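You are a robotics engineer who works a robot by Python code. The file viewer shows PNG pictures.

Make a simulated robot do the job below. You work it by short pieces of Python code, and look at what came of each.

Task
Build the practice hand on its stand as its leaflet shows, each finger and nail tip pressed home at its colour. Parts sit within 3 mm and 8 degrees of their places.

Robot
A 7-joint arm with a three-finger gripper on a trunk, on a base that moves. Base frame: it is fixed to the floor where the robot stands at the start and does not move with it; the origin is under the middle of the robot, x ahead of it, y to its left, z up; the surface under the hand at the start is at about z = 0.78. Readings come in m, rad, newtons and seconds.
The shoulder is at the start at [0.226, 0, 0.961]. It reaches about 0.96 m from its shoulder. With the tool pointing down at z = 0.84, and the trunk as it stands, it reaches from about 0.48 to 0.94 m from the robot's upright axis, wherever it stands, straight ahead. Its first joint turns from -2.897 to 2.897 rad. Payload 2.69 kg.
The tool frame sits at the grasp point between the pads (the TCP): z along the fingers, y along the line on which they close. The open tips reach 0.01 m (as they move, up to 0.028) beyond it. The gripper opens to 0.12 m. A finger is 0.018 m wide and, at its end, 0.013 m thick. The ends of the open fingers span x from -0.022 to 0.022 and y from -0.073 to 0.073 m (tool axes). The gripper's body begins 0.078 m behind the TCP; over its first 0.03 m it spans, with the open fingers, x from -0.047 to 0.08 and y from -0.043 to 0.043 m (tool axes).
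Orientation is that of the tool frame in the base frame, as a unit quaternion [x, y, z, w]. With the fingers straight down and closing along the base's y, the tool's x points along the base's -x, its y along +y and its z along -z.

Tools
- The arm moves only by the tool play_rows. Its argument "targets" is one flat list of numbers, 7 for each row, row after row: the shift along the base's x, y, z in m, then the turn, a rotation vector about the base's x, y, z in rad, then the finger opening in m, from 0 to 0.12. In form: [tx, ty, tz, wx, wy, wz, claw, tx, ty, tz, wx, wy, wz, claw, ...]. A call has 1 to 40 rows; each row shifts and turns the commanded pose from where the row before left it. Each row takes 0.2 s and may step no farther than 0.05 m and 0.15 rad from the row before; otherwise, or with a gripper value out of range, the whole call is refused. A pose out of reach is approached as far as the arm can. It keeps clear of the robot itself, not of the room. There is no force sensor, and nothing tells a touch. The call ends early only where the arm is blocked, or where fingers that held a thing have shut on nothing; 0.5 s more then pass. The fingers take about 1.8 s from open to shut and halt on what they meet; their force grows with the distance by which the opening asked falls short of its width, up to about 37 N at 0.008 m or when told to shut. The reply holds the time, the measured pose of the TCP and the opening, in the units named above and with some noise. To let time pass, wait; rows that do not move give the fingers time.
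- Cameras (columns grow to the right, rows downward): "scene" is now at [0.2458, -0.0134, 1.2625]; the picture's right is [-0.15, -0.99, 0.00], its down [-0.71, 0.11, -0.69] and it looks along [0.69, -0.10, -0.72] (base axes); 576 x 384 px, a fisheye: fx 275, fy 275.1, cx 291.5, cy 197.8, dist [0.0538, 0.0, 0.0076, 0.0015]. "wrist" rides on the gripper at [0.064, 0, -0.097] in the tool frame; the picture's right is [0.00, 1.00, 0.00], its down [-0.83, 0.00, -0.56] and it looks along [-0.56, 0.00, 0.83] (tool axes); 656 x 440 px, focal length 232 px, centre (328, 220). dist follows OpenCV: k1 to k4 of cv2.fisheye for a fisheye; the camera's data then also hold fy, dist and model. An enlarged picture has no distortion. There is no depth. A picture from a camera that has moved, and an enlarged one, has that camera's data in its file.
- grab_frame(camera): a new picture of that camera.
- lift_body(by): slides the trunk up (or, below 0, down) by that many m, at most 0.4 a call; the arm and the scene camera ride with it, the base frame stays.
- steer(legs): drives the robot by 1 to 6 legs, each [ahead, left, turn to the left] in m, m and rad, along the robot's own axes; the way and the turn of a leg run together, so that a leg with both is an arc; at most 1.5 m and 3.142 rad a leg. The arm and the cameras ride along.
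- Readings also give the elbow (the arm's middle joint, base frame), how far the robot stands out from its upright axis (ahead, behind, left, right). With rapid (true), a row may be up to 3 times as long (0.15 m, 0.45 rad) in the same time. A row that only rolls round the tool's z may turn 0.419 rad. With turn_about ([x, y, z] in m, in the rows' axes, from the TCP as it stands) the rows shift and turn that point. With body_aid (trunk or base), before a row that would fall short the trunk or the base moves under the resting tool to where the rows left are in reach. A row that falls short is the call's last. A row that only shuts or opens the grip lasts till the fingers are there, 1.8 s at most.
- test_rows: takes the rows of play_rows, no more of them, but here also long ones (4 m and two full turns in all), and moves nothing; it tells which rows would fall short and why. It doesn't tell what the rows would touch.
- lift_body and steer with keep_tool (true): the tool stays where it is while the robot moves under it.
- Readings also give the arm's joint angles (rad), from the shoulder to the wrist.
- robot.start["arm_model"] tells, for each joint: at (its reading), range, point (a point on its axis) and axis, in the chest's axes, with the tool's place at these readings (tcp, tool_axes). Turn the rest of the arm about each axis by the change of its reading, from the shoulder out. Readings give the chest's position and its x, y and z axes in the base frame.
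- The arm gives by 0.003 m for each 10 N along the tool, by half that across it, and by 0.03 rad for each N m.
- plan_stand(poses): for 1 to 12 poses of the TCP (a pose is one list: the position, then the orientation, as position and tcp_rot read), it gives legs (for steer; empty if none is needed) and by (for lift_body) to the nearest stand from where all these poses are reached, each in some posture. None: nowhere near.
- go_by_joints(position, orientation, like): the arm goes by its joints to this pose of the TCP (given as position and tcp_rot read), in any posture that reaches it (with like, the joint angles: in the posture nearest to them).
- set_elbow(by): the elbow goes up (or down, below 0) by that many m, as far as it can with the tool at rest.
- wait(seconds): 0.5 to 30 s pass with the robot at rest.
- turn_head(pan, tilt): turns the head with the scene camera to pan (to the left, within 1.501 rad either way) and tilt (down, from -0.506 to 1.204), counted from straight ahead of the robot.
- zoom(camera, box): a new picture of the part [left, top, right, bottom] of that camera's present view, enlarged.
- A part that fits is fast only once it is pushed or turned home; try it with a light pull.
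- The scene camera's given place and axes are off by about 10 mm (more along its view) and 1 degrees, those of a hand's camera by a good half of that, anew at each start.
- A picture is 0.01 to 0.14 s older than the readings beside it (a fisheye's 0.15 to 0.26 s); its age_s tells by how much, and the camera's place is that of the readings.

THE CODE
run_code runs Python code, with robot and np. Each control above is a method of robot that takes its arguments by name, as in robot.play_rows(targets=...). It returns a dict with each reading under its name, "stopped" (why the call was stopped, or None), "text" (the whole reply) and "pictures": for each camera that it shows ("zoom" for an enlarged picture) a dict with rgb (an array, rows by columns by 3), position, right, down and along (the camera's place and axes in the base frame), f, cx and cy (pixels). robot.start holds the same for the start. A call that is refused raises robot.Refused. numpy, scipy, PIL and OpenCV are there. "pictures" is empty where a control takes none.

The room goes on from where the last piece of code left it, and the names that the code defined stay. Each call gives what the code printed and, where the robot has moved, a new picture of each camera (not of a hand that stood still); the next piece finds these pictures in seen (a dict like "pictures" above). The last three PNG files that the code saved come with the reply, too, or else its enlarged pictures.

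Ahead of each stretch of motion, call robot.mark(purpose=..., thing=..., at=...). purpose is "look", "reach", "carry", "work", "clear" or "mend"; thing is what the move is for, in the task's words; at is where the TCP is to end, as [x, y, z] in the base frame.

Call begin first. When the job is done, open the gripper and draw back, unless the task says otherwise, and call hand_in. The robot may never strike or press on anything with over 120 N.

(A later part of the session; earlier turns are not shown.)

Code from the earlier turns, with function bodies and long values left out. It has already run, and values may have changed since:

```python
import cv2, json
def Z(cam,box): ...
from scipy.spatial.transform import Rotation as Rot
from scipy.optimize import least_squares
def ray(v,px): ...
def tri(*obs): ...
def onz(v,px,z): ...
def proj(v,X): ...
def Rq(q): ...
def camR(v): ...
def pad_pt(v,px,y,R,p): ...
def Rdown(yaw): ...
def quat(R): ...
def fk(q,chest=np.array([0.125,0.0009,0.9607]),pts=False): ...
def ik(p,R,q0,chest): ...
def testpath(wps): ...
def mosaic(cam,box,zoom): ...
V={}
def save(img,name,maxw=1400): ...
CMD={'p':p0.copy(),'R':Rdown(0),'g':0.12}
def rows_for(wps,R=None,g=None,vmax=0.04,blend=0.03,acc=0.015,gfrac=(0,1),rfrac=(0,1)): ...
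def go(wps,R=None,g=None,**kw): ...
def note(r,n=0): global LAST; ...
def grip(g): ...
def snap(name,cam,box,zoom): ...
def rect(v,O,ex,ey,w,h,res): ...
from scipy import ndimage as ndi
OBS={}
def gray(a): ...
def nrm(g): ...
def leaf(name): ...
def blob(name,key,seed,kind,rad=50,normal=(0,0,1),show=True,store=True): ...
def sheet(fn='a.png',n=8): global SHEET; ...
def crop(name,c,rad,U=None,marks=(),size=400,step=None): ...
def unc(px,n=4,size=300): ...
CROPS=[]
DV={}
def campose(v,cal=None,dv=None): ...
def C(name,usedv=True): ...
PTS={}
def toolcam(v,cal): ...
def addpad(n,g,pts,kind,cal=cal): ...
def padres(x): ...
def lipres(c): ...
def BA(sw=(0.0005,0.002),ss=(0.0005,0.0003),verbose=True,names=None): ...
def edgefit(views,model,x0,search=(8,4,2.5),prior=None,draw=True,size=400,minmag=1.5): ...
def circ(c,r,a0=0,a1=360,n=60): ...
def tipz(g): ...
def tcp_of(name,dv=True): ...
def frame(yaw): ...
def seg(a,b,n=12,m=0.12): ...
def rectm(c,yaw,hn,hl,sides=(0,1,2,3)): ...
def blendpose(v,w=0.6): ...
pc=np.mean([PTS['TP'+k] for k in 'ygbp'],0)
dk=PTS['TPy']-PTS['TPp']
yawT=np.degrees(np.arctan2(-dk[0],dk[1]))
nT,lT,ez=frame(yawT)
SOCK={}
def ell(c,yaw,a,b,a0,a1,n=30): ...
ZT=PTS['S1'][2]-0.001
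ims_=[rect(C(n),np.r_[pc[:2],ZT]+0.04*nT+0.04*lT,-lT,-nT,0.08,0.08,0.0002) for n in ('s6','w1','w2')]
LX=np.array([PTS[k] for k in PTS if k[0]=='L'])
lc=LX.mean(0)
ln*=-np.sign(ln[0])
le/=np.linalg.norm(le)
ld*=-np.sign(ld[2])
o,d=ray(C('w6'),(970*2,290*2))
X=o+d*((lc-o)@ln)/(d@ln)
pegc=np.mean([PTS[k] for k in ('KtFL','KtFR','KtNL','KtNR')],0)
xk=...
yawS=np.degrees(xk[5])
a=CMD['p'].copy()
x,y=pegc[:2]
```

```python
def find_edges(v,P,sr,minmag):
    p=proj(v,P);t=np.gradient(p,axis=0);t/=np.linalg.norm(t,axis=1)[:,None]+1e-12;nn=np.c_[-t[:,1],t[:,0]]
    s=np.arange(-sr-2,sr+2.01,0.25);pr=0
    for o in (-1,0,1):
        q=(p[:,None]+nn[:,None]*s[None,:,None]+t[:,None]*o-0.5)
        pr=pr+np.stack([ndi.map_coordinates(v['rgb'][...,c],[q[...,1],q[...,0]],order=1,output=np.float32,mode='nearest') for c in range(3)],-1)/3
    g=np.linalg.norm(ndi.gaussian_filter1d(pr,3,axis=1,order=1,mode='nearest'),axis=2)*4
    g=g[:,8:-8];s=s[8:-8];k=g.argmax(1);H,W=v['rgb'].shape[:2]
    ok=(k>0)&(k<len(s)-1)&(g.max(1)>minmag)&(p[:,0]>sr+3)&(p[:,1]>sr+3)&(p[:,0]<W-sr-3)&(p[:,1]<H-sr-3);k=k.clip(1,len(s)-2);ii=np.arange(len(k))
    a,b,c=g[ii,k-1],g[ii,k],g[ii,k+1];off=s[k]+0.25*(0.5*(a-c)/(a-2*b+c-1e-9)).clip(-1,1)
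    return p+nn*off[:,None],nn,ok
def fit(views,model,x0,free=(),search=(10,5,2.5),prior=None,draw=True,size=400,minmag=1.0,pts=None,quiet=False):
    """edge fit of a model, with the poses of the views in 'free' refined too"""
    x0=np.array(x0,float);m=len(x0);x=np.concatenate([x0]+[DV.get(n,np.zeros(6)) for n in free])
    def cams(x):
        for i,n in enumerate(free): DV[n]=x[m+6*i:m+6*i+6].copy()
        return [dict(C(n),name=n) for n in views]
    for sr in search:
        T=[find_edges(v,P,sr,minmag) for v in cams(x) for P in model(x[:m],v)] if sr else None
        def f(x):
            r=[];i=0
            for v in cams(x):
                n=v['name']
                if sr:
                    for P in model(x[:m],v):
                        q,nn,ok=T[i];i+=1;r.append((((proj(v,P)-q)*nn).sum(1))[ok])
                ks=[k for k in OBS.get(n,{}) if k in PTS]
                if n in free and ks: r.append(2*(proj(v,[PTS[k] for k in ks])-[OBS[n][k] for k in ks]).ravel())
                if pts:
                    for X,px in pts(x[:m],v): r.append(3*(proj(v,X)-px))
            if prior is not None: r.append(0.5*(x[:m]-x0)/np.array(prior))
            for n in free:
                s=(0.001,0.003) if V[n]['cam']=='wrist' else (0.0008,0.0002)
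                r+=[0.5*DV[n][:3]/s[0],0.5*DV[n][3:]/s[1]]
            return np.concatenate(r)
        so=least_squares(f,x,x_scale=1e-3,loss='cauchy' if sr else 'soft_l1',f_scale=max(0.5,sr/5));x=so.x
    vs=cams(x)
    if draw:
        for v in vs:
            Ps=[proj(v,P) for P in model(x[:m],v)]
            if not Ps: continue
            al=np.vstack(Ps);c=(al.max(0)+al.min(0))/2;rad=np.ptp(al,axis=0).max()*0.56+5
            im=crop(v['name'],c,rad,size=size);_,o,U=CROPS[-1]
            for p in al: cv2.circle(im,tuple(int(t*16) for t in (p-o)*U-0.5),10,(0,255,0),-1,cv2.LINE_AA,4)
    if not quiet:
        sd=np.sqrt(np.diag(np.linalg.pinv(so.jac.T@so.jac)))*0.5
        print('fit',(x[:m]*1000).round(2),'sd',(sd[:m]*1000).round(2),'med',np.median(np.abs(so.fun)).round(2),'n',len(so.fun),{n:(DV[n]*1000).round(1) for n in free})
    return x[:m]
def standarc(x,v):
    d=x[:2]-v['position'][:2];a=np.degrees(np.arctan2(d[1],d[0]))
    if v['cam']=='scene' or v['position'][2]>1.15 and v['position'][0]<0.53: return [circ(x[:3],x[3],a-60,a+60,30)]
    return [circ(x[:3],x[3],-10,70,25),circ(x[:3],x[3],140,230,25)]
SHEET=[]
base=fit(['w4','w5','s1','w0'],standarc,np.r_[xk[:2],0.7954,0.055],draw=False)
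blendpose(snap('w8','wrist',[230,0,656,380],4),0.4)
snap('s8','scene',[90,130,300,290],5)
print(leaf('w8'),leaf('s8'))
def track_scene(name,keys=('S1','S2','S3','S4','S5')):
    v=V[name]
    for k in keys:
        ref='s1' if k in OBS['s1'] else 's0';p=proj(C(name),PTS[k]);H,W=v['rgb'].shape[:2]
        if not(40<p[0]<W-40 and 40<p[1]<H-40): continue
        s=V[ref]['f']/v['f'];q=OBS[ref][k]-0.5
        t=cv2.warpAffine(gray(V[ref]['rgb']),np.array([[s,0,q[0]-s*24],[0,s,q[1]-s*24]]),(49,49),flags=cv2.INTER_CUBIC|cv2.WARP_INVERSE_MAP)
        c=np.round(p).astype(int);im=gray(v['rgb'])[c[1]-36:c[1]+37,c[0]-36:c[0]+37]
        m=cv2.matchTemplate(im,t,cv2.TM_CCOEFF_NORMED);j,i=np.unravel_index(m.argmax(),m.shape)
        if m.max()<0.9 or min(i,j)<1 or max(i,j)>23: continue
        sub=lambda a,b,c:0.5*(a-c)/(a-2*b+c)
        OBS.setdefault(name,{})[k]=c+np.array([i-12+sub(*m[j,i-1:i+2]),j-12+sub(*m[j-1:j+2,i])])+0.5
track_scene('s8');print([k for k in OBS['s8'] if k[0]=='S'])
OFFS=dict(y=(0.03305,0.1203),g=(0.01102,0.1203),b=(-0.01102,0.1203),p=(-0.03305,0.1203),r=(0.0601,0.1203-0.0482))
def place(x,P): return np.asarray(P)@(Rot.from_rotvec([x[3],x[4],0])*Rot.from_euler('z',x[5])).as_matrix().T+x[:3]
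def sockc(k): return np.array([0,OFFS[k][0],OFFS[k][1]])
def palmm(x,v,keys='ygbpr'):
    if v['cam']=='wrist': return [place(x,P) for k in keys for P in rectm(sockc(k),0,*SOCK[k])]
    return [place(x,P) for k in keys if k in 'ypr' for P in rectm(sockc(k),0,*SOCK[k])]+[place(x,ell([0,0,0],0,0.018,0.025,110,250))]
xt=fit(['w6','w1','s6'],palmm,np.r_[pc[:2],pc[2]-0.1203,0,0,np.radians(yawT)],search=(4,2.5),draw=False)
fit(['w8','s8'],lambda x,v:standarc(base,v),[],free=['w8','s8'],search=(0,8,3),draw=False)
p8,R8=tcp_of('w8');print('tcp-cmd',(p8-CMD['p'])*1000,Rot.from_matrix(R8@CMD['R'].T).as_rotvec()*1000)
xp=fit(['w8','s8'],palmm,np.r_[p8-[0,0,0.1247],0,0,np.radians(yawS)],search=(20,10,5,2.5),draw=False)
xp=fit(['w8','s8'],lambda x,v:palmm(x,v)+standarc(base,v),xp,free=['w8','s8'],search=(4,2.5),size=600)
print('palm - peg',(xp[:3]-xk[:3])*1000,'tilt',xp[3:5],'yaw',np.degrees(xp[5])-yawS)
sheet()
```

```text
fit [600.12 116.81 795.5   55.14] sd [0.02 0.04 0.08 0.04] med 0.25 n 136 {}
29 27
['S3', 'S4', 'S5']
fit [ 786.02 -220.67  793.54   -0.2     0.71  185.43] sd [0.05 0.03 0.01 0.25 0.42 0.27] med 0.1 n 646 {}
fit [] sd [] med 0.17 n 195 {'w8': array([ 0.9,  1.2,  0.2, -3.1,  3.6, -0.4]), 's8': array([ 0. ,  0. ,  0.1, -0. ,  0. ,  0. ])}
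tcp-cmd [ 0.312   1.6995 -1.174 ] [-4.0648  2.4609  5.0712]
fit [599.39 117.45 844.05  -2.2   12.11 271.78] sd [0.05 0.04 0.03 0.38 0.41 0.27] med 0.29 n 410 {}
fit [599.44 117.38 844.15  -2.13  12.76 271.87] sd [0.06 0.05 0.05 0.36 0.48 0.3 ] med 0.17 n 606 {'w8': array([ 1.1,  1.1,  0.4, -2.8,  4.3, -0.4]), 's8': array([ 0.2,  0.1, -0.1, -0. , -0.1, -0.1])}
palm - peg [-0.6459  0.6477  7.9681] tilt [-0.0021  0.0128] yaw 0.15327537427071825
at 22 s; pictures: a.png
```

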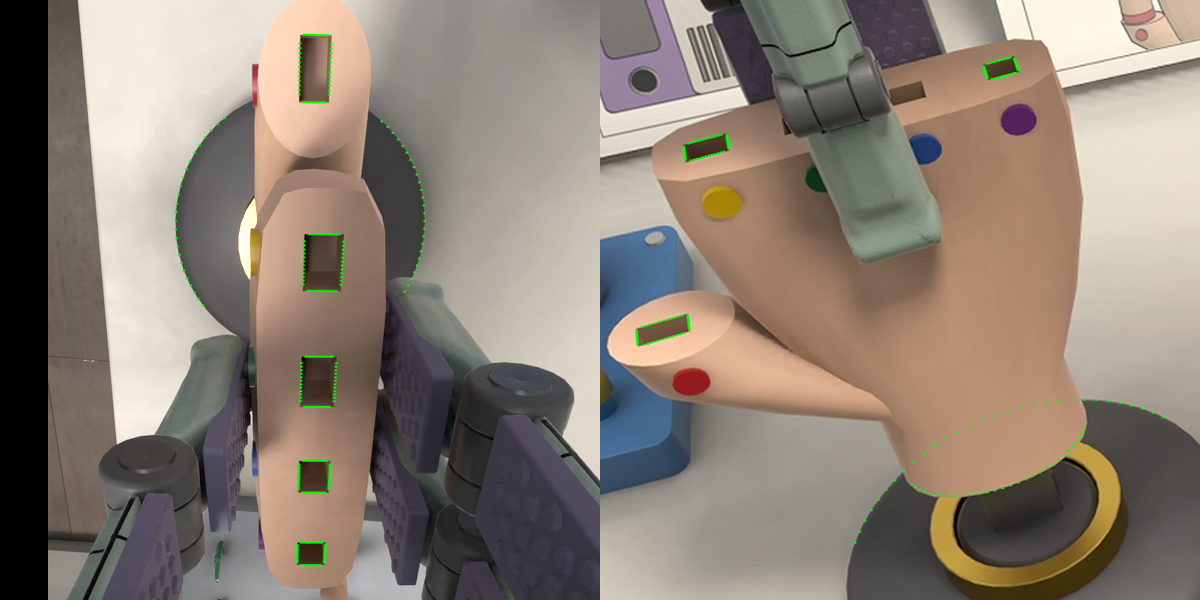

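```python
def correction(tip,target,tilt,dyaw):
    """turn about the part's tip so that it stands upright, and shift the tip over the target"""
    w=np.array([-tilt[0],-tilt[1],-dyaw]);Rw=Rot.from_rotvec(w).as_matrix()
    arm=CMD['p']-tip;d=Rw@arm-arm+(target-tip);d[2]=0
    return CMD['p']+d,Rw@CMD['R']
p,R=correction(xp[:3],xk[:3],xp[3:5],xp[5]-np.radians(yawS));print(p)
zs=CMD['p'][2]-(xp[2]-0.8119)
robot.mark(purpose='work',thing='press the palm home on the stand',at=[p[0],p[1],zs])
go([[p[0],p[1],p[2]-0.004],[p[0],p[1],zs-0.005]],R=R,vmax=0.005,acc=0.003,rfrac=(0,0.12),blend=0.002)
blendpose(snap('w9','wrist',[230,0,656,380],4),0.0)
snap('s9','scene',[90,130,300,290],5)
print(leaf('w9'),leaf('s9'));track_scene('s9')
fit(['w9','s9'],lambda x,v:[],[],free=['w9','s9'],search=(0,),draw=False)
p9,R9=tcp_of('w9');print('tcp-cmd',(p9-CMD['p'])*1000,Rot.from_matrix(R9@CMD['R'].T).as_rotvec()*1000)
xp9=fit(['w9','s9'],palmm,np.r_[p9-[0,0,0.1237],0,0,np.radians(yawS)],search=(20,10,5,2.5),size=600)
print('palm - peg',(xp9[:3]-xk[:3])*1000,'tilt',xp9[3:5],'yaw',np.degrees(xp9[5])-yawS)
sheet()
```

```text
[0.5991 0.1158 0.969 ]
t=24.0 rows=9 cmd=[0.5991 0.1158 0.9318] err_mm=[0.4 2.  4.6] rot=[-0.0006  0.0015  0.0001] gap=0.0279 chest=[0.1257, -0.0005, 0.9609] stopped=None
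0 29
fit [] sd [] med 0.18 n 76 {'w9': array([0., 0., 0., 0., 0., 0.]), 's9': array([ 0.1,  0.2, -0.4, -0.1, -0.1,  0.1])}
tcp-cmd [1.939  1.3325 3.4002] [-0.9451 -0.1037  5.7702]
fit [601.88 116.68 811.22   2.14  -2.11 270.61] sd [0.06 0.04 0.03 0.41 0.49 0.31] med 0.26 n 327 {}
palm - peg [  1.7921  -0.0493 -24.9572] tilt [ 0.0021 -0.0021] yaw 0.08137650192303347
at 24 s; pictures: scene, wrist, a.png
```

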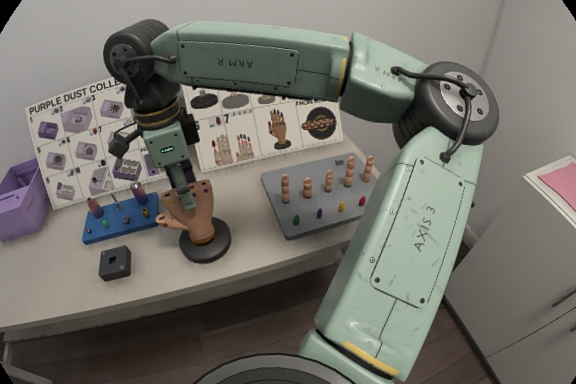

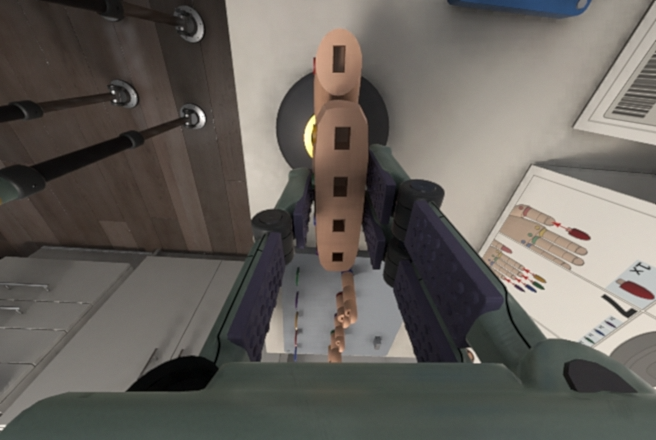

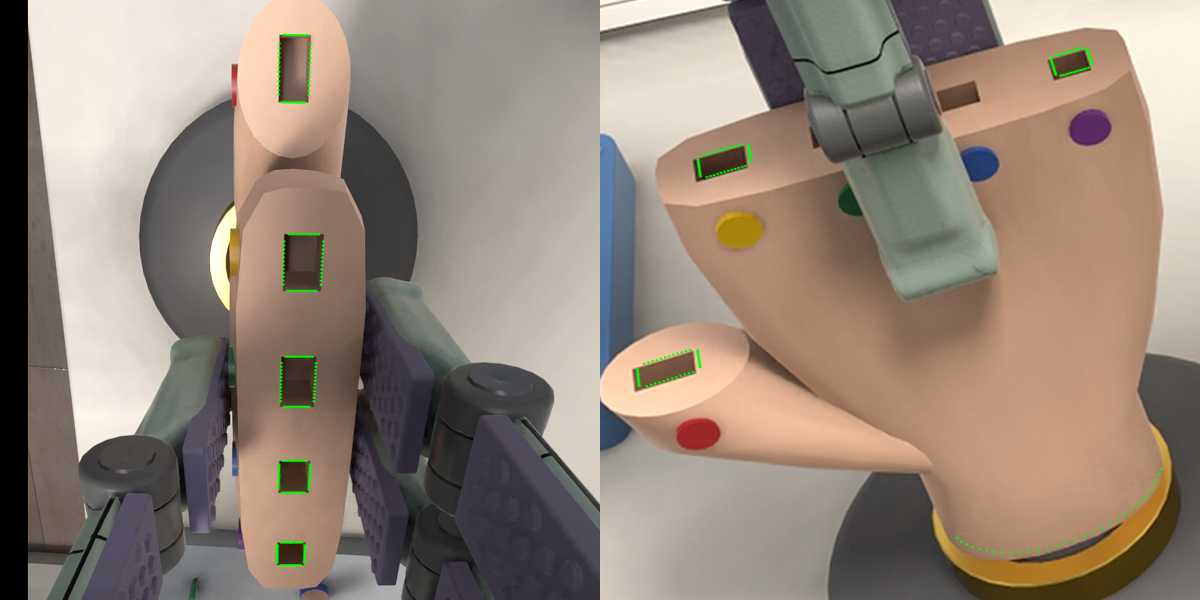

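```python
xp9=fit(['w9','s9'],lambda x,v:palmm(x,v)+standarc(base,v),xp9,free=['w9','s9'],search=(10,6,4,2.5),size=600)
print('palm - peg',(xp9[:3]-xk[:3])*1000,'tilt',xp9[3:5],'yaw',np.degrees(xp9[5])-yawS)
p9,R9=tcp_of('w9');print('tcp-cmd',(p9-CMD['p'])*1000,Rot.from_matrix(R9@CMD['R'].T).as_rotvec()*1000)
sheet()
```

```text
Traceback (most recent call last):
  File "code32", line 1, in <module>
    xp9=fit(['w9','s9'],lambda x,v:palmm(x,v)+standarc(base,v),xp9,free=['w9','s9'],search=(10,6,4,2.5),size=600)
  File "code30", line 36, in fit
    so=least_squares(f,x,x_scale=1e-3,loss='cauchy' if sr else 'soft_l1',f_scale=max(0.5,sr/5));x=so.x
  File "code30", line 26, in f
    q,nn,ok=T[i];i+=1;r.append((((proj(v,P)-q)*nn).sum(1))[ok])
                                  ~~~~~~~~~^~
ValueError: operands could not be broadcast together with shapes (30,2) (25,2)
at 24 s; pictures: none, as the robot has not moved
```

```python
import scipy.optimize as so_
def least_squares(f,x0,**kw):
    if 'bounds' in kw: return so_.least_squares(f,x0,**kw)
    x0=np.array(x0,float);s=so_.least_squares(lambda d:f(x0+d),np.zeros(len(x0)),**kw);s.x=s.x+x0;return s
def standarc(x,v):
    d=x[:2]-v['position'][:2];a=np.degrees(np.arctan2(d[1],d[0]))
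    if v['cam']=='scene' or v['name']=='w0': return [circ(x[:3],x[3],a-60,a+60,30)]
    return [circ(x[:3],x[3],-10,70,25),circ(x[:3],x[3],140,230,25)]
DV['w9']=np.zeros(6);DV['s9']=np.zeros(6)
xp9=fit(['w9','s9'],lambda x,v:palmm(x,v)+standarc(base,v),xp9,free=['w9','s9'],search=(10,6,4,2.5),size=600)
print('palm - peg',(xp9[:3]-xk[:3])*1000,'tilt',xp9[3:5],'yaw',np.degrees(xp9[5])-yawS)
p9,R9=tcp_of('w9');print('tcp-cmd',(p9-CMD['p'])*1000,Rot.from_matrix(R9@CMD['R'].T).as_rotvec()*1000)
sheet()
```

```text
fit [599.93 116.87 812.31   2.88  -1.86 267.49] sd [0.06 0.05 0.1  0.58 1.03 0.91] med 0.18 n 545 {'w9': array([-1.8,  0.1,  1.1,  0.9, -0.1, -2.9]), 's9': array([ 0.3,  0.4, -0.3, -0.2,  0.1, -0.1])}
palm - peg [ -0.153    0.1376 -23.8703] tilt [ 0.0029 -0.0019] yaw -0.09739732201742513
tcp-cmd [0.0296 1.4089 4.438 ] [-0.0507 -0.2332  2.8954]
at 24 s; pictures: a.png
```

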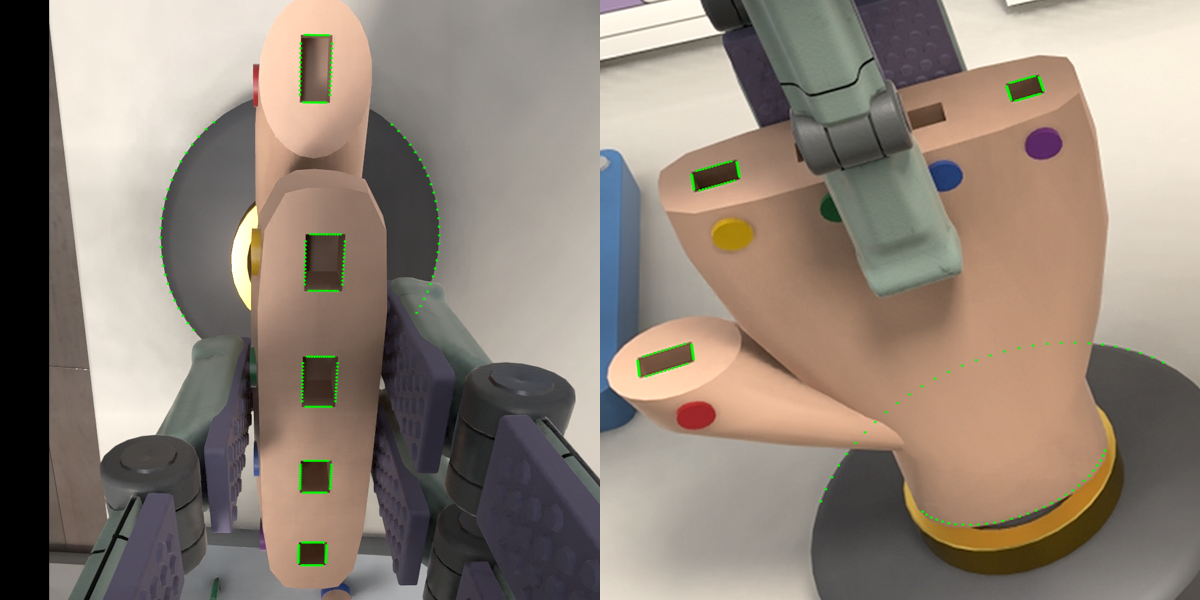

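```python
robot.mark(purpose='work',thing='light pull on the palm',at=(CMD['p']+[0,0,0.008]).tolist())
z_seat=p9[2]
r=go([CMD['p']+[0,0,0.004]],acc=0.002)
a=Z('scene',[170,205,240,275])
if r['position'][2]-z_seat<0.0018:
    r=go([CMD['p']+[0,0,0.004]],acc=0.002)
print(r['position'][2]-z_seat)
snap('s10','scene',[90,130,300,290],5);print(leaf('s10'));track_scene('s10')
fit(['s10'],lambda x,v:[],[],free=['s10'],search=(0,),draw=False)
fit(['s10'],lambda x,v:palmm(xp9+[0,0,x[0],0,0,0],v),[0.],search=(10,5,2.5))
fit(['s10'],lambda x,v:standarc(base+[0,0,x[0],0],v),[0.],search=(10,5,2.5))
sheet()
```

```text
t=24.6 rows=2 cmd=[0.5991 0.1158 0.9358] err_mm=[0.4 2.1 0.6] rot=[-0.0006  0.0015  0.0001] gap=0.0279 chest=[0.126, -0.0005, 0.9604] stopped=None
t=25.2 rows=2 cmd=[0.5991 0.1158 0.9398] err_mm=[ 0.4  2.1 -3.4] rot=[-0.0006  0.0015  0.0001] gap=0.0279 chest=[0.1262, 0.0002, 0.9608] stopped=None
0.0002091241949297995
29
fit [] sd [] med 0.16 n 70 {'s10': array([-0.2, -0.1,  0.4, -0.1, -0.2,  0.1])}
fit [0.15] sd [0.02] med 0.22 n 159 {}
fit [-0.04] sd [0.09] med 0.15 n 15 {}
at 25 s; pictures: scene, wrist, a.png
```

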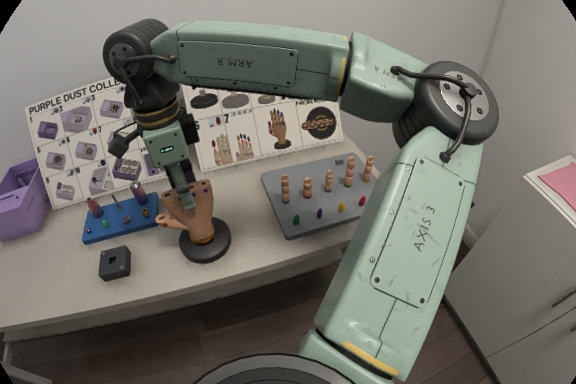

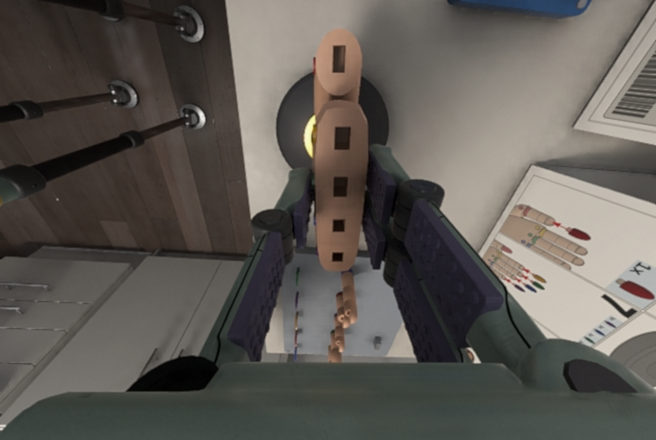

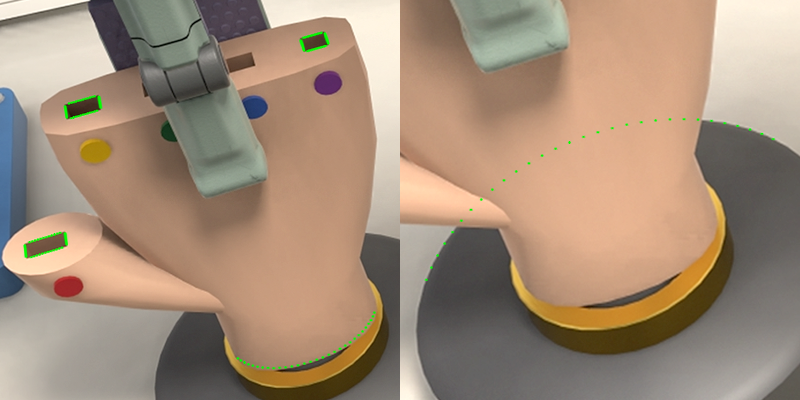

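```python
ZT=0.7935
FIN={}
def fing_top(c,yaw,h,r,d1,hl,v,arc=(110,250)):
    n,l,ez=frame(yaw);t=c+h*ez
    return [seg(t-d1*n+hl*l,t-d1*n-hl*l),seg(t-d1*n+hl*l,t-(d1-0.003)*n+hl*l,8),seg(t-d1*n-hl*l,t-(d1-0.003)*n-hl*l,8),circ(t,r,yaw+arc[0],yaw+arc[1],30)]
for k,p,q,r0 in [('r',(600,84),(579,611),0.0095),('y',(128,72),(809,527),0.0075),('g',(263,71),(738,533),0.008),('b',(750,80),(496,599),0.0075),('p',(454,80),(656,581),0.007)]:
    X=tri((C('w1'),np.array(p)*2),(C('s1'),np.array(q)*1.894))[0];c=X+0.003*nT
    def m(x,v):
        c=np.r_[x[:2],ZT];o=fing_top(c,yawT,x[2],x[3],x[4],x[5],v)
        if v['cam']=='scene': o.append(circ(c,x[6],100,235,30))
        return o
    x=fit(['w1','s1','s6'],m,[c[0],c[1],X[2]-ZT,r0,0.005,0.0035,r0+0.001],search=(6,4,2.5),size=240,minmag=0.5)
    FIN[k]=dict(c=np.r_[x[:2],ZT],h=x[2],r=x[3],d1=x[4],hl=x[5],rb=x[6]);print(k,((FIN[k]['c']-pc)@nT*1000).round(2),((FIN[k]['c']-pc)@lT*1000).round(2))
SHEET=SHEET[0::3]+SHEET[1::3];sheet(n=5)
# front views rectified on the plane of the finger axes and of the nails
f0=FIN['p']['c']
save(rect(C('s6'),f0+0.125*lT+0.1*ez-0.0015*nT,-lT,-ez,0.25,0.11,0.0002),'b.png')
```

```text
fit [ 684.71 -115.28   40.41    9.45    4.69    3.84   10.29] sd [0.07 0.02 0.04 0.06 0.07 0.02 0.06] med 0.17 n 233 {}
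r -80.2 122.28
fit [ 713.53 -268.92   62.34    8.04    4.58    3.31    8.87] sd [0.06 0.03 0.03 0.05 0.07 0.02 0.06] med 0.16 n 233 {}
y -80.23 -34.05
fit [ 703.97 -217.71   72.37    8.31    4.65    3.41    9.07] sd [0.06 0.03 0.03 0.05 0.06 0.02 0.06] med 0.15 n 230 {}
g -80.18 18.05
fit [675.19 -64.07  66.49   7.89   4.79   3.22   8.6 ] sd [0.07 0.02 0.03 0.06 0.08 0.02 0.06] med 0.19 n 234 {}
b -80.1 174.36
fit [ 694.33 -166.5    48.37    7.23    4.67    2.92    7.77] sd [0.06 0.02 0.03 0.05 0.06 0.02 0.06] med 0.15 n 233 {}
p -80.2 70.16
at 25 s; pictures: a.png, b.png
```

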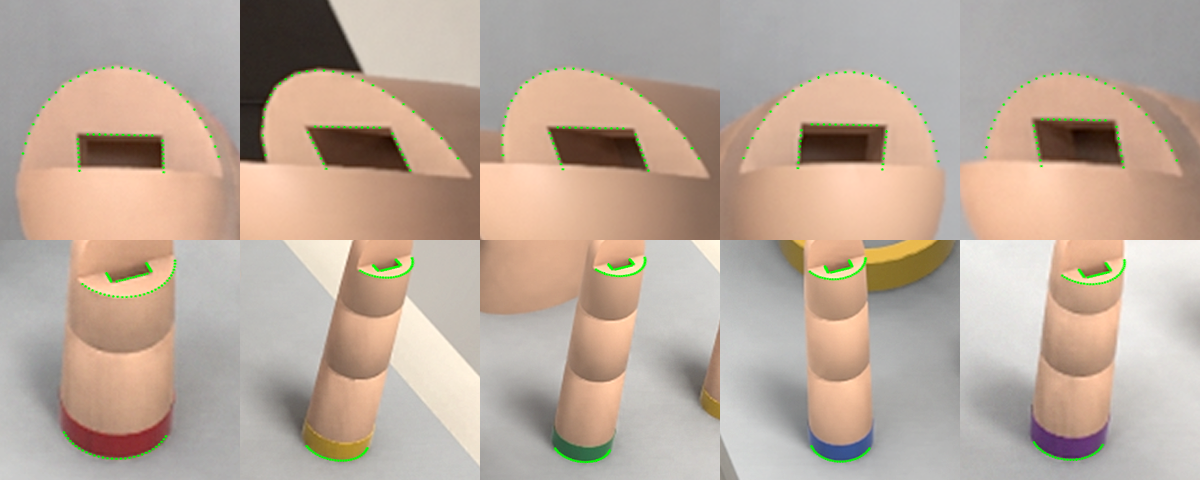

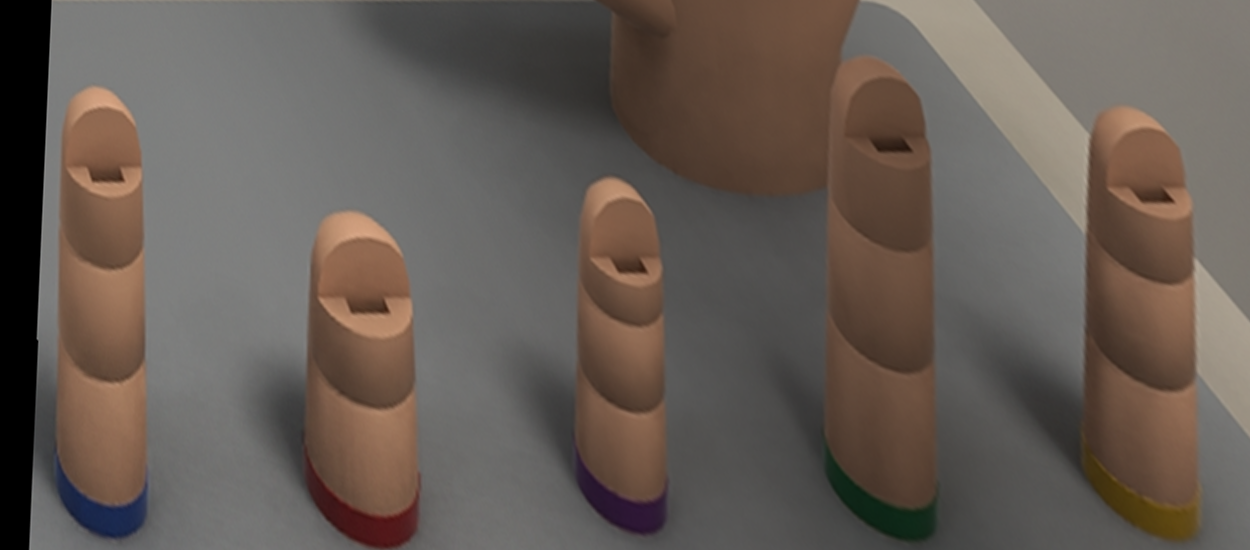

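```python
CMD['p']=CMD['p']-np.array([-0.0005,-0.0003,0.0022])
ZT=0.7937
for k,h in dict(r=40,y=62,g=72,b=66,p=48).items(): FIN[k]['c'][2]=ZT;FIN[k]['h']=h*0.001002+0.0001;FIN[k]['d1']=0.00468
PHI=dict(r=20,p=15,b=15,g=15,y=15)
def fin_grasp(k):
    F=FIN[k];r=F['r']+0.0003;s=np.sqrt(r*r-0.004**2);R=Rdown(yawT-90+PHI[k])
    p=F['c']-(r-s)/2*R[:,1];p[2]=ZT+F['h']-0.018+tipz(r+s);return p,R
p,R=fin_grasp('r');a=CMD['p'].copy()
robot.mark(purpose='clear',thing='palm of the practice hand',at=[a[0],a[1],0.98])
grip(0.04)
robot.mark(purpose='reach',thing='red thumb',at=p.tolist())
go([[a[0],a[1],0.995],[p[0],p[1],0.975],p+[0,0,0.02]],R=R,blend=0.045,acc=0.01,rfrac=(0.15,0.8))
blendpose(snap('w11','wrist',[150,0,450,330],5),0.4)
snap('s11','scene',[255,130,400,245],5)
save(V['w11']['rgb'],'a.png',1000);save(V['s11']['rgb'],'b.png',800)
```

```text
t=26.0 rows=1 cmd=[0.5996 0.1161 0.9376] err_mm=[0.8 1.2 0.7] rot=[-0.0006  0.0015  0.0001] gap=0.0403 chest=[0.126, 0.0001, 0.961] stopped=None
t=29.0 rows=13 cmd=[ 0.6843 -0.1155  0.8634] err_mm=[-2.3 -0.4 -1.5] rot=[ 0.0007 -0.0027 -0.0022] gap=0.0403 chest=[0.126, 0.0001, 0.9613] stopped=None
at 29 s; pictures: scene, wrist, a.png, b.png
```

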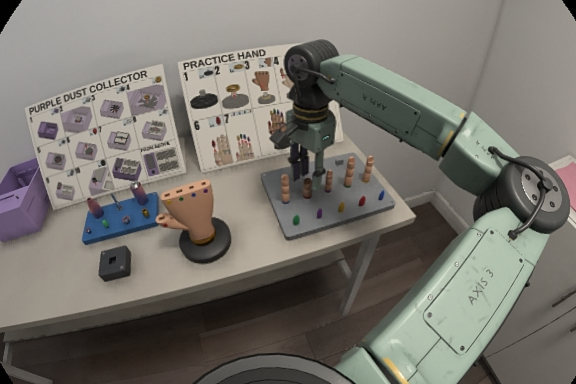

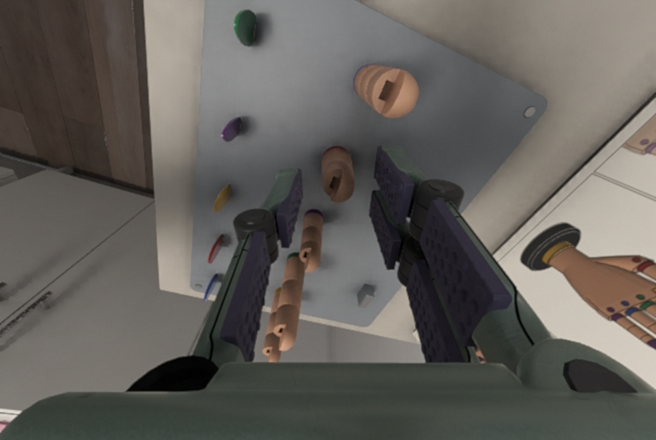

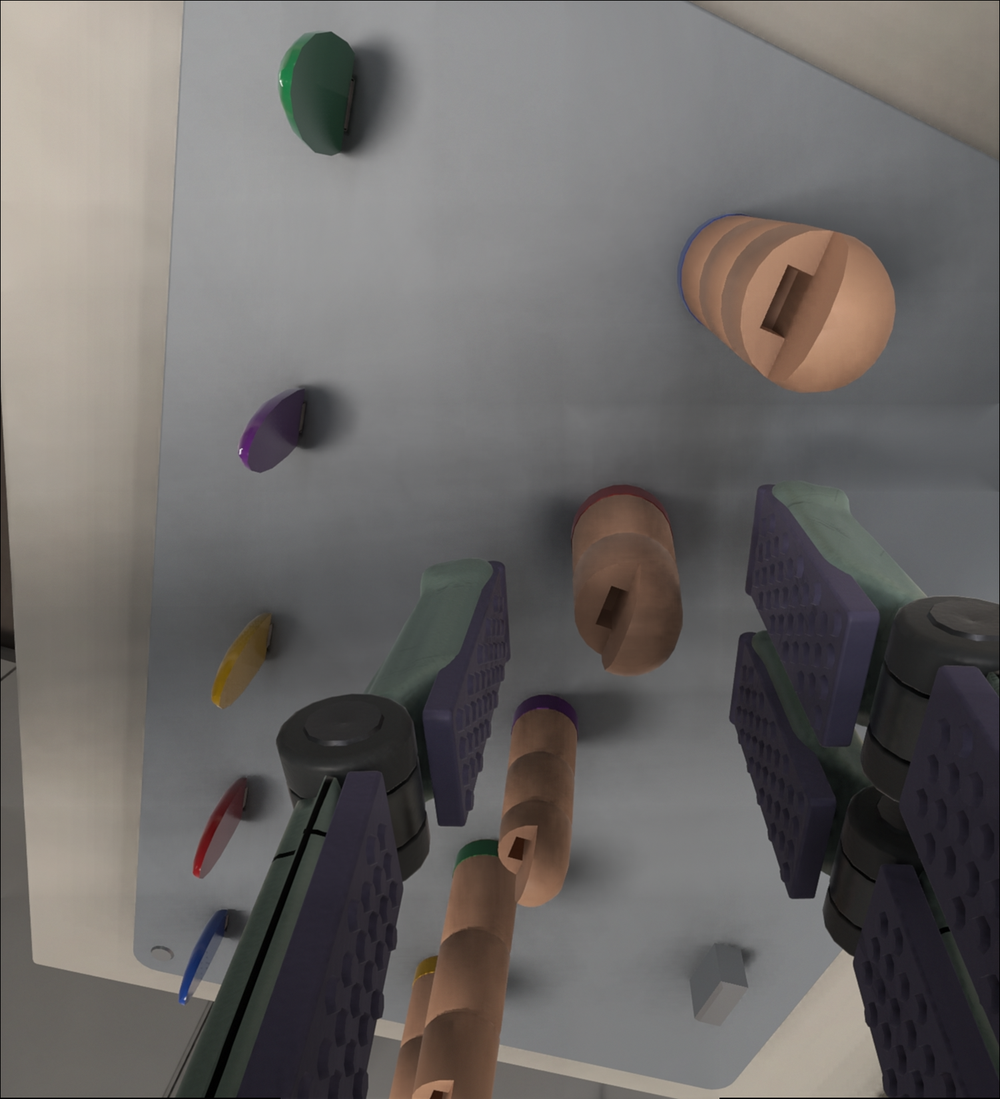

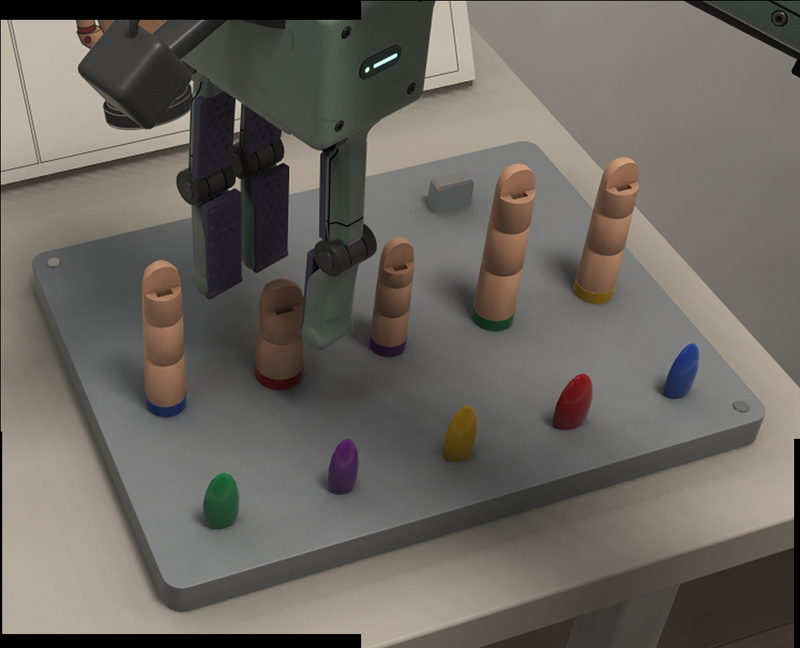

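```python
D0=0.00125
def fingm(k,x,v,bottom=True):
    """edges of finger k with pose x (base centre, tilt, yaw)"""
    F=FIN[k];h,hl,d1=F['h'],F['hl'],F['d1']
    o=[seg([-d1,hl,h],[-d1,-hl,h]),seg([-d1,hl,h],[-d1+0.0028,hl,h],8),seg([-d1,-hl,h],[-d1+0.0028,-hl,h],8),circ([0,0,h],F['r'],110,250,24)]
    if bottom:
        a=(170 if v['cam']=='scene' else np.degrees(np.arctan2(v['cmd']['R'][1,0],v['cmd']['R'][0,0]))-13)
        o.append(circ([0,0,0],F['rb'],a-60,a+60,20))
    return [place(x,P) for P in o]
def traypose(k): return np.r_[FIN[k]['c'],0,0,np.radians(yawT)]
def nsock(k,x): return place(x,[-(D0+FIN[k]['d1'])/2,0,FIN[k]['h']])
def find_rect(name,c,yaw,hn,hl,sr=0.005):
    """where a dark rectangle near c lies in the picture (coarse)"""
    n,l,_=frame(yaw);res=0.0001;W=hl+0.0012+sr;H=hn+0.0012+sr
    im=rect(C(name),c+W*l+H*n,-l,-n,2*W,2*H,res)[...,0].astype(np.float32)
    t=np.ones((int(round(2*(hn+0.0012)/res)),int(round(2*(hl+0.0012)/res))),np.float32);t[12:-12,12:-12]=0
    m=cv2.matchTemplate(np.log(im+5),t,cv2.TM_CCOEFF_NORMED);j,i=np.unravel_index(m.argmax(),m.shape)
    X=c+W*l+H*n-l*(i+t.shape[1]/2)*res-n*(j+t.shape[0]/2)*res
    return proj(C(name),X),float(m.max()),X
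def tcp_err(name):
    p,R=tcp_of(name);e=p-V[name]['cmd']['p'];w=Rot.from_matrix(R@V[name]['cmd']['R'].T).as_rotvec()
    print(name,'tcp-cmd mm',(e*1000).round(2),'mrad',(w*1000).round(1));return e,w
def reg_tray(name,keys,draw=True):
    P=[]
    for k in keys:
        X=nsock(k,traypose(k));px,q,_=find_rect(name,X,yawT,0.0017,FIN[k]['hl'])
        if q>0.6: P.append((X,px))
    fit([name],lambda x,v:[],[],free=[name],search=(0,),pts=lambda x,v:P,draw=False,quiet=True)
    fit([name],lambda x,v:[Q for k in keys for Q in fingm(k,traypose(k),v,bottom=(k==keys[0]))],[],free=[name],search=(6,3,2.5),size=600,minmag=0.5,draw=draw)
    return tcp_err(name)
e,w=reg_tray('w11','rbp')
sheet()
t=FIN['b']['c']+FIN['b']['h']*ez
im=rect(C('w11'),t+0.01*lT+0.01*nT,-lT,-nT,0.02,0.02,0.00004);cv2.drawMarker(im,(250,250),(0,255,0),cv2.MARKER_CROSS,500,1);save(im,'b.png')
track_scene('s11');print(OBS['s11']);fit(['s11'],lambda x,v:[Q for k in 'rbpgy' for Q in fingm(k,traypose(k),v)],[],free=['s11'],search=(0,3),draw=False)
sc=V['w11']['rgb'].shape[1]/1000
for px in [(357,62),(346,148),(306,388),(298,447)]:
    X=onz(C('w11'),np.array(px)*sc,ZT);print(((X-pc)@nT*1000).round(2),((X-pc)@lT*1000).round(2))
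```

```text
fit [] sd [] med 0.21 n 180 {'w11': array([ 0.4,  1.2, -1.4, -7.1, -1.3, -2.8])}
w11 tcp-cmd mm [-0.51  0.27 -0.87] mrad [-6.1 -3.3 -1.4]
{'S2': array([1010.6659,  552.7444])}
fit [] sd [] med 0.11 n 359 {'s11': array([-1.1, -0. , -0.8,  0.2, -2.4, -0. ])}
-148.3 179.88
-148.02 168.27
-148.76 128.08
-148.64 116.24
at 29 s; pictures: a.png, b.png
```

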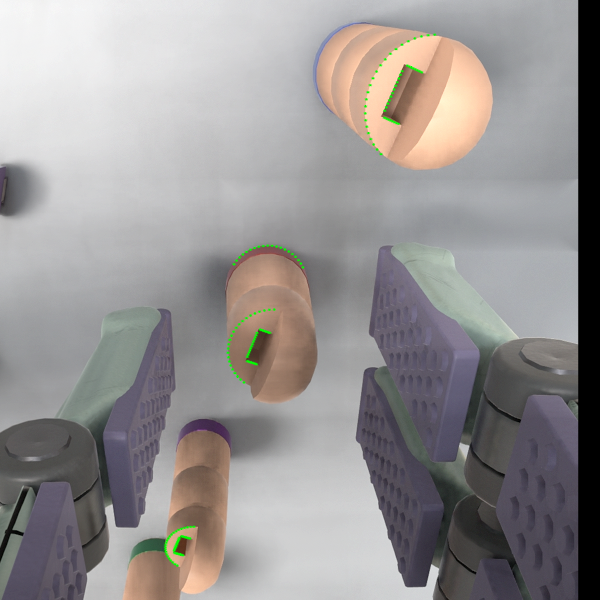

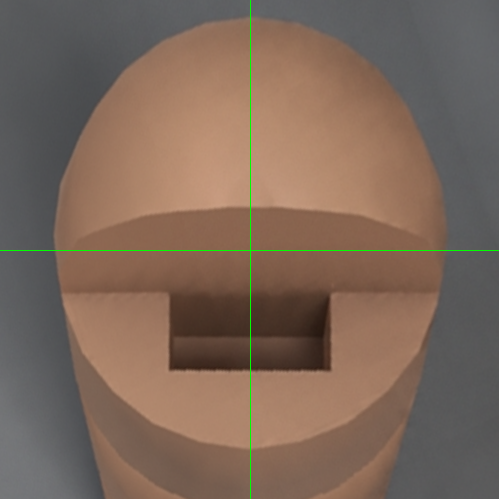

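```python
D0=0.00165
PALM=np.r_[0.6000,0.1168,0.8122,0,0,np.radians(yawS)]
def psock(k): return place(PALM,sockc(k))
def fin_place(k):
    p,R=fin_grasp(k);Rz=Rot.from_euler('z',PALM[5]-np.radians(yawT)).as_matrix()
    return psock(k)+Rz@(p-FIN[k]['c']),Rz@R
p,R=fin_grasp('r')
robot.mark(purpose='reach',thing='red thumb',at=p.tolist())
go([p-e],R=Rot.from_rotvec(-w).as_matrix()@R,acc=0.005)
grip(0.008)
blendpose(snap('w12','wrist',[260,60,420,300],5),0.4)
save(V['w12']['rgb'],'a.png',600)
```

```text
t=30.1 rows=3 cmd=[ 0.6848 -0.1158  0.8443] err_mm=[-1.2  0.8 -0.1] rot=[-0.0014  0.0009  0.0019] gap=0.0403 chest=[0.126, 0.0001, 0.9613] stopped=None
t=31.0 rows=1 cmd=[ 0.6848 -0.1158  0.8443] err_mm=[-1.3  0.7  0. ] rot=[-0.0024 -0.0008  0.0019] gap=0.0181 chest=[0.126, 0.0001, 0.9613] stopped=None
at 31 s; pictures: scene, wrist, a.png
```

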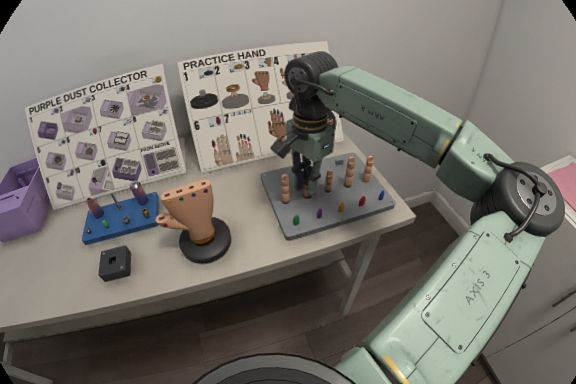

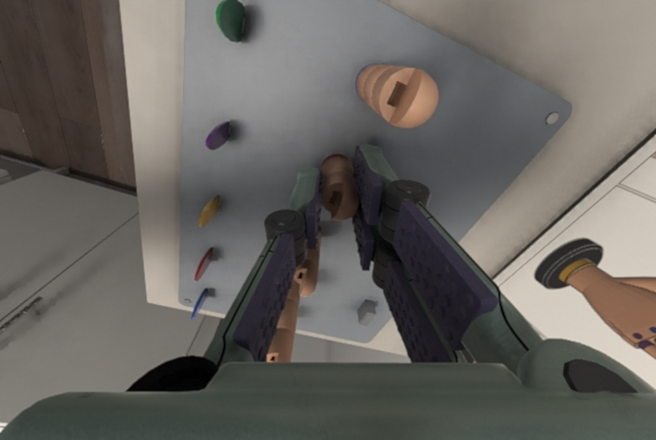

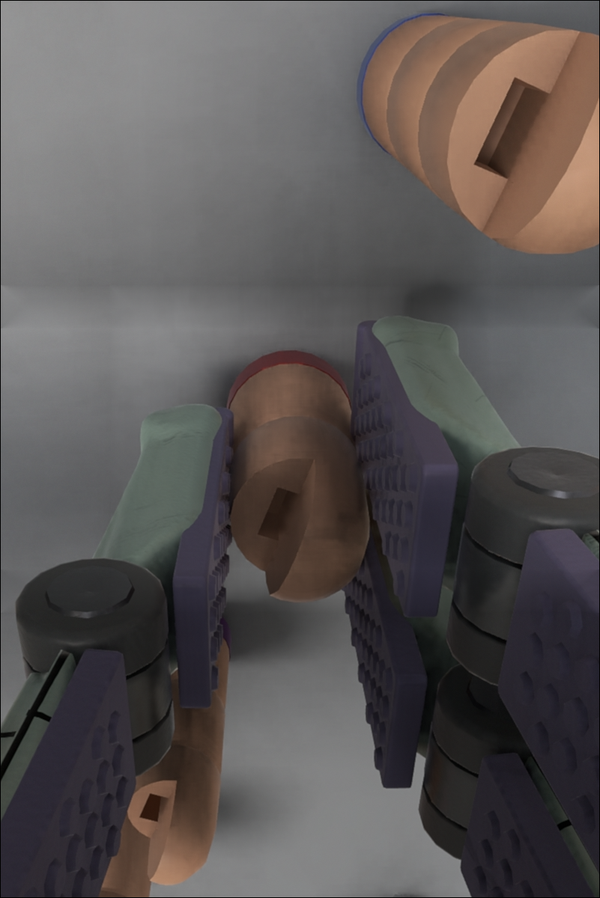

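```python
e,w=reg_tray('w12','rbp',draw=False)
def carry_finger(k,ztop,side=0.0):
    q,R=fin_place(k);a=CMD['p'].copy();nS,lS,_=frame(yawS)
    robot.mark(purpose='carry',thing=NAME[k]+(' thumb' if k=='r' else ' finger'),at=q.tolist())
    go([[a[0],a[1],ztop],np.r_[q[:2],ztop]+side*lS,q+[0,0,0.017]],R=R,blend=0.05,acc=0.007,vmax=0.04,rfrac=(0.2,0.85))
NAME=dict(r='red',y='yellow',g='green',b='blue',p='purple')
carry_finger('r',1.02,0.012)
blendpose(snap('w13','wrist',[250,60,430,330],5),0.4)
snap('s13','scene',[90,130,300,290],5)
save(V['w13']['rgb'],'a.png',700);CROPS=[];crop('s13',proj(C('s13'),psock('r')+[0,0,0.03]),200,size=800);sheet('b.png')
```

```text
fit [] sd [] med 0.36 n 171 {'w12': array([ 4.8,  0. ,  2.2,  7. , 53.2, 13. ])}
w12 tcp-cmd mm [-0.41  0.59  0.84] mrad [ 5.6 53.3 15.8]
t=35.0 rows=18 cmd=[0.5837 0.1745 0.951 ] err_mm=[-0.9  0.3 -0.3] rot=[ 0.0018 -0.0009 -0.0016] gap=0.0181 chest=[0.1254, -0.0004, 0.9598] stopped=None
at 35 s; pictures: scene, wrist, a.png, b.png
```

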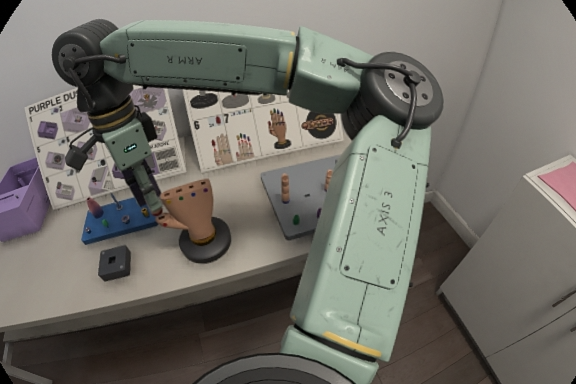

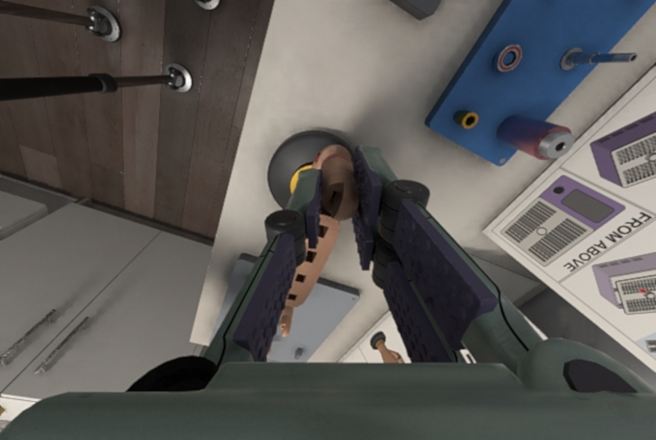

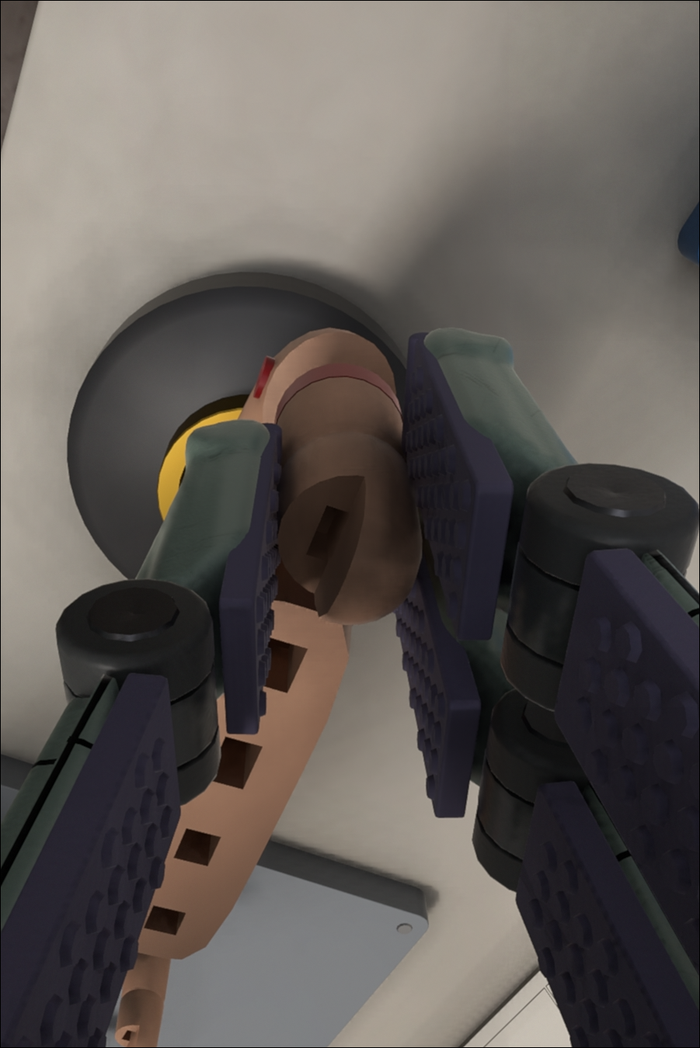

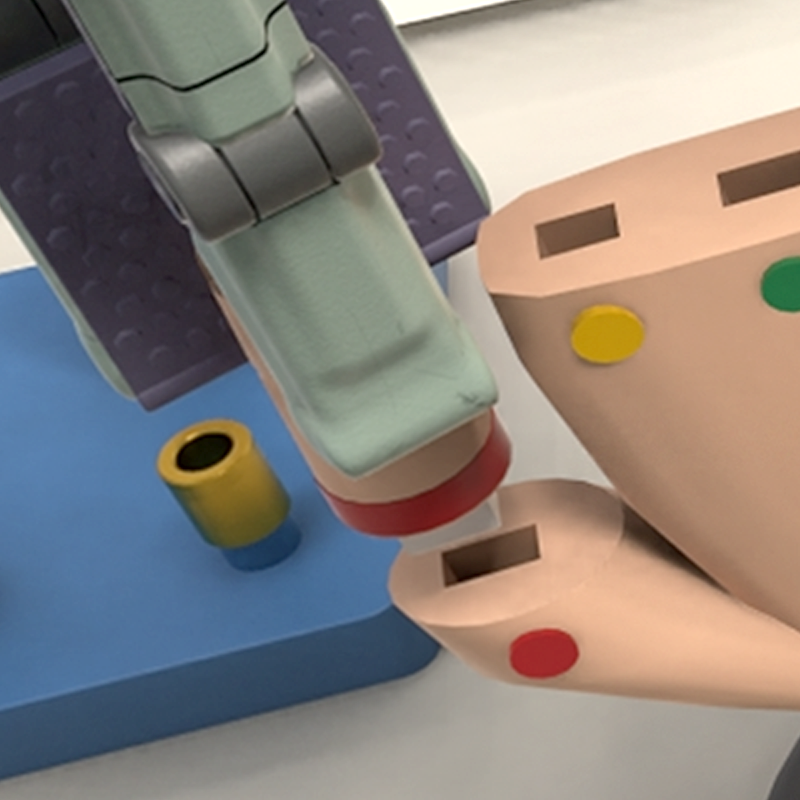

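```python
STUB=fit(['w6','w1'],lambda x,v:[place(xt,ell(sockc('r')+[0,x[2],0],0,x[0],x[1],0,360,48))],[0.0115,0.0135,-0.001],search=(12,5,2.5),draw=False)
def palm_edges(x,v,keys): return [place(x,P) for k in keys for P in rectm(sockc(k),0,*SOCK[k])]
print(leaf('s13'));track_scene('s13')
fit(['s13'],lambda x,v:[],[],free=['s13'],search=(0,),draw=False)
xx=fit(['s13'],lambda x,v:palm_edges(x,v,'ygbpr')+[place(x,ell([0,0,0],0,0.018,0.025,110,250))],PALM,free=['s13'],search=(5,2.5),prior=[.0002,.0002,.0002,.003,.003,.003],draw=False)
print((xx-PALM)*1000);PALM=xx
def reg_palm(name,keys,extra=lambda v:[],draw=False):
    P=[];DV[name]=np.zeros(6)
    for k in keys:
        X=psock(k);px,q,Y=find_rect(name,X,yawS,*SOCK[k],sr=0.004)
        if q>0.75: P.append((X,px))
    fit([name],lambda x,v:[],[],free=[name],search=(0,),pts=lambda x,v:P[:1],draw=False,quiet=True)
    fit([name],lambda x,v:palm_edges(PALM,v,keys)+extra(v),[],free=[name],search=(8,4,2.5),draw=draw,minmag=0.5)
    return tcp_err(name)
stub=lambda v:[place(PALM,ell(sockc('r')+[0,STUB[2],0],0,STUB[0],STUB[1],60,160,24))]
e,w=reg_palm('w13','bgp',stub,True)
def heldm(k,x,v,top=False):
    F=FIN[k]
    if v['cam']=='wrist': return fingm(k,x,v)+[place(x,seg([-D0,s*(F['hl']+0.0002),F['h']],[-D0,s*(F['r']-0.0005),F['h']],6)) for s in (1,-1)]
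    return [place(x,circ([0,0,0],F['rb'],115,265,40))]
pt,Rt=tcp_of('w13');q,_=fin_place('r')
x0=np.r_[psock('r')+(pt-q),0,0,PALM[5]]
xf=fit(['w13','s13'],lambda x,v:heldm('r',x,v),x0,search=(9,5,2.5),minmag=0.3,prior=[.002,.002,.002,.03,.03,.05])
print('rel',(xf[:3]-psock('r'))*1000,'tilt',xf[3:5],'dyaw',np.degrees(xf[5]-PALM[5]))
sheet()
nS,lS,_=frame(np.degrees(PALM[5]))
im=rect(C('s13'),xf[:3]-0.003*nS+0.012*lS+0.002*ez,-lS,-ez,0.024,0.024,0.00005);cv2.drawMarker(im,(240,40),(0,255,0),cv2.MARKER_CROSS,900,1);save(im,'b.png')
```

```text
fit [12.04 14.5  -1.98] sd [0.02 0.02 0.02] med 0.17 n 94 {}
29
fit [] sd [] med 0.15 n 68 {'s13': array([ 0. ,  0. , -0.1, -0. , -0.1,  0. ])}
fit [599.28 116.52 812.64  -0.26   1.25 265.05] sd [0.18 0.14 0.21 0.61 1.16 1.07] med 0.17 n 344 {'s13': array([ 0. ,  0. , -0.1, -0. , -0.1, -0. ])}
[-0.7169 -0.2777  0.436  -0.2622  1.2484 -4.1387]
fit [] sd [] med 0.23 n 166 {'w13': array([ -4.1,   0.7,  -0.5,   4.2, -29.2,  -4.2])}
w13 tcp-cmd mm [-1.26  0.93  0.18] mrad [  6.6 -29.   -3.1]
fit [583.8  176.56 901.47   8.84 -19.21 277.4 ] sd [0.06 0.03 0.06 1.26 1.18 3.23] med 0.29 n 127 {}
rel [ 0.1742  2.0137 16.7272] tilt [ 0.0088 -0.0192] dyaw 0.7071687997319843
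at 35 s; pictures: a.png, b.png
```

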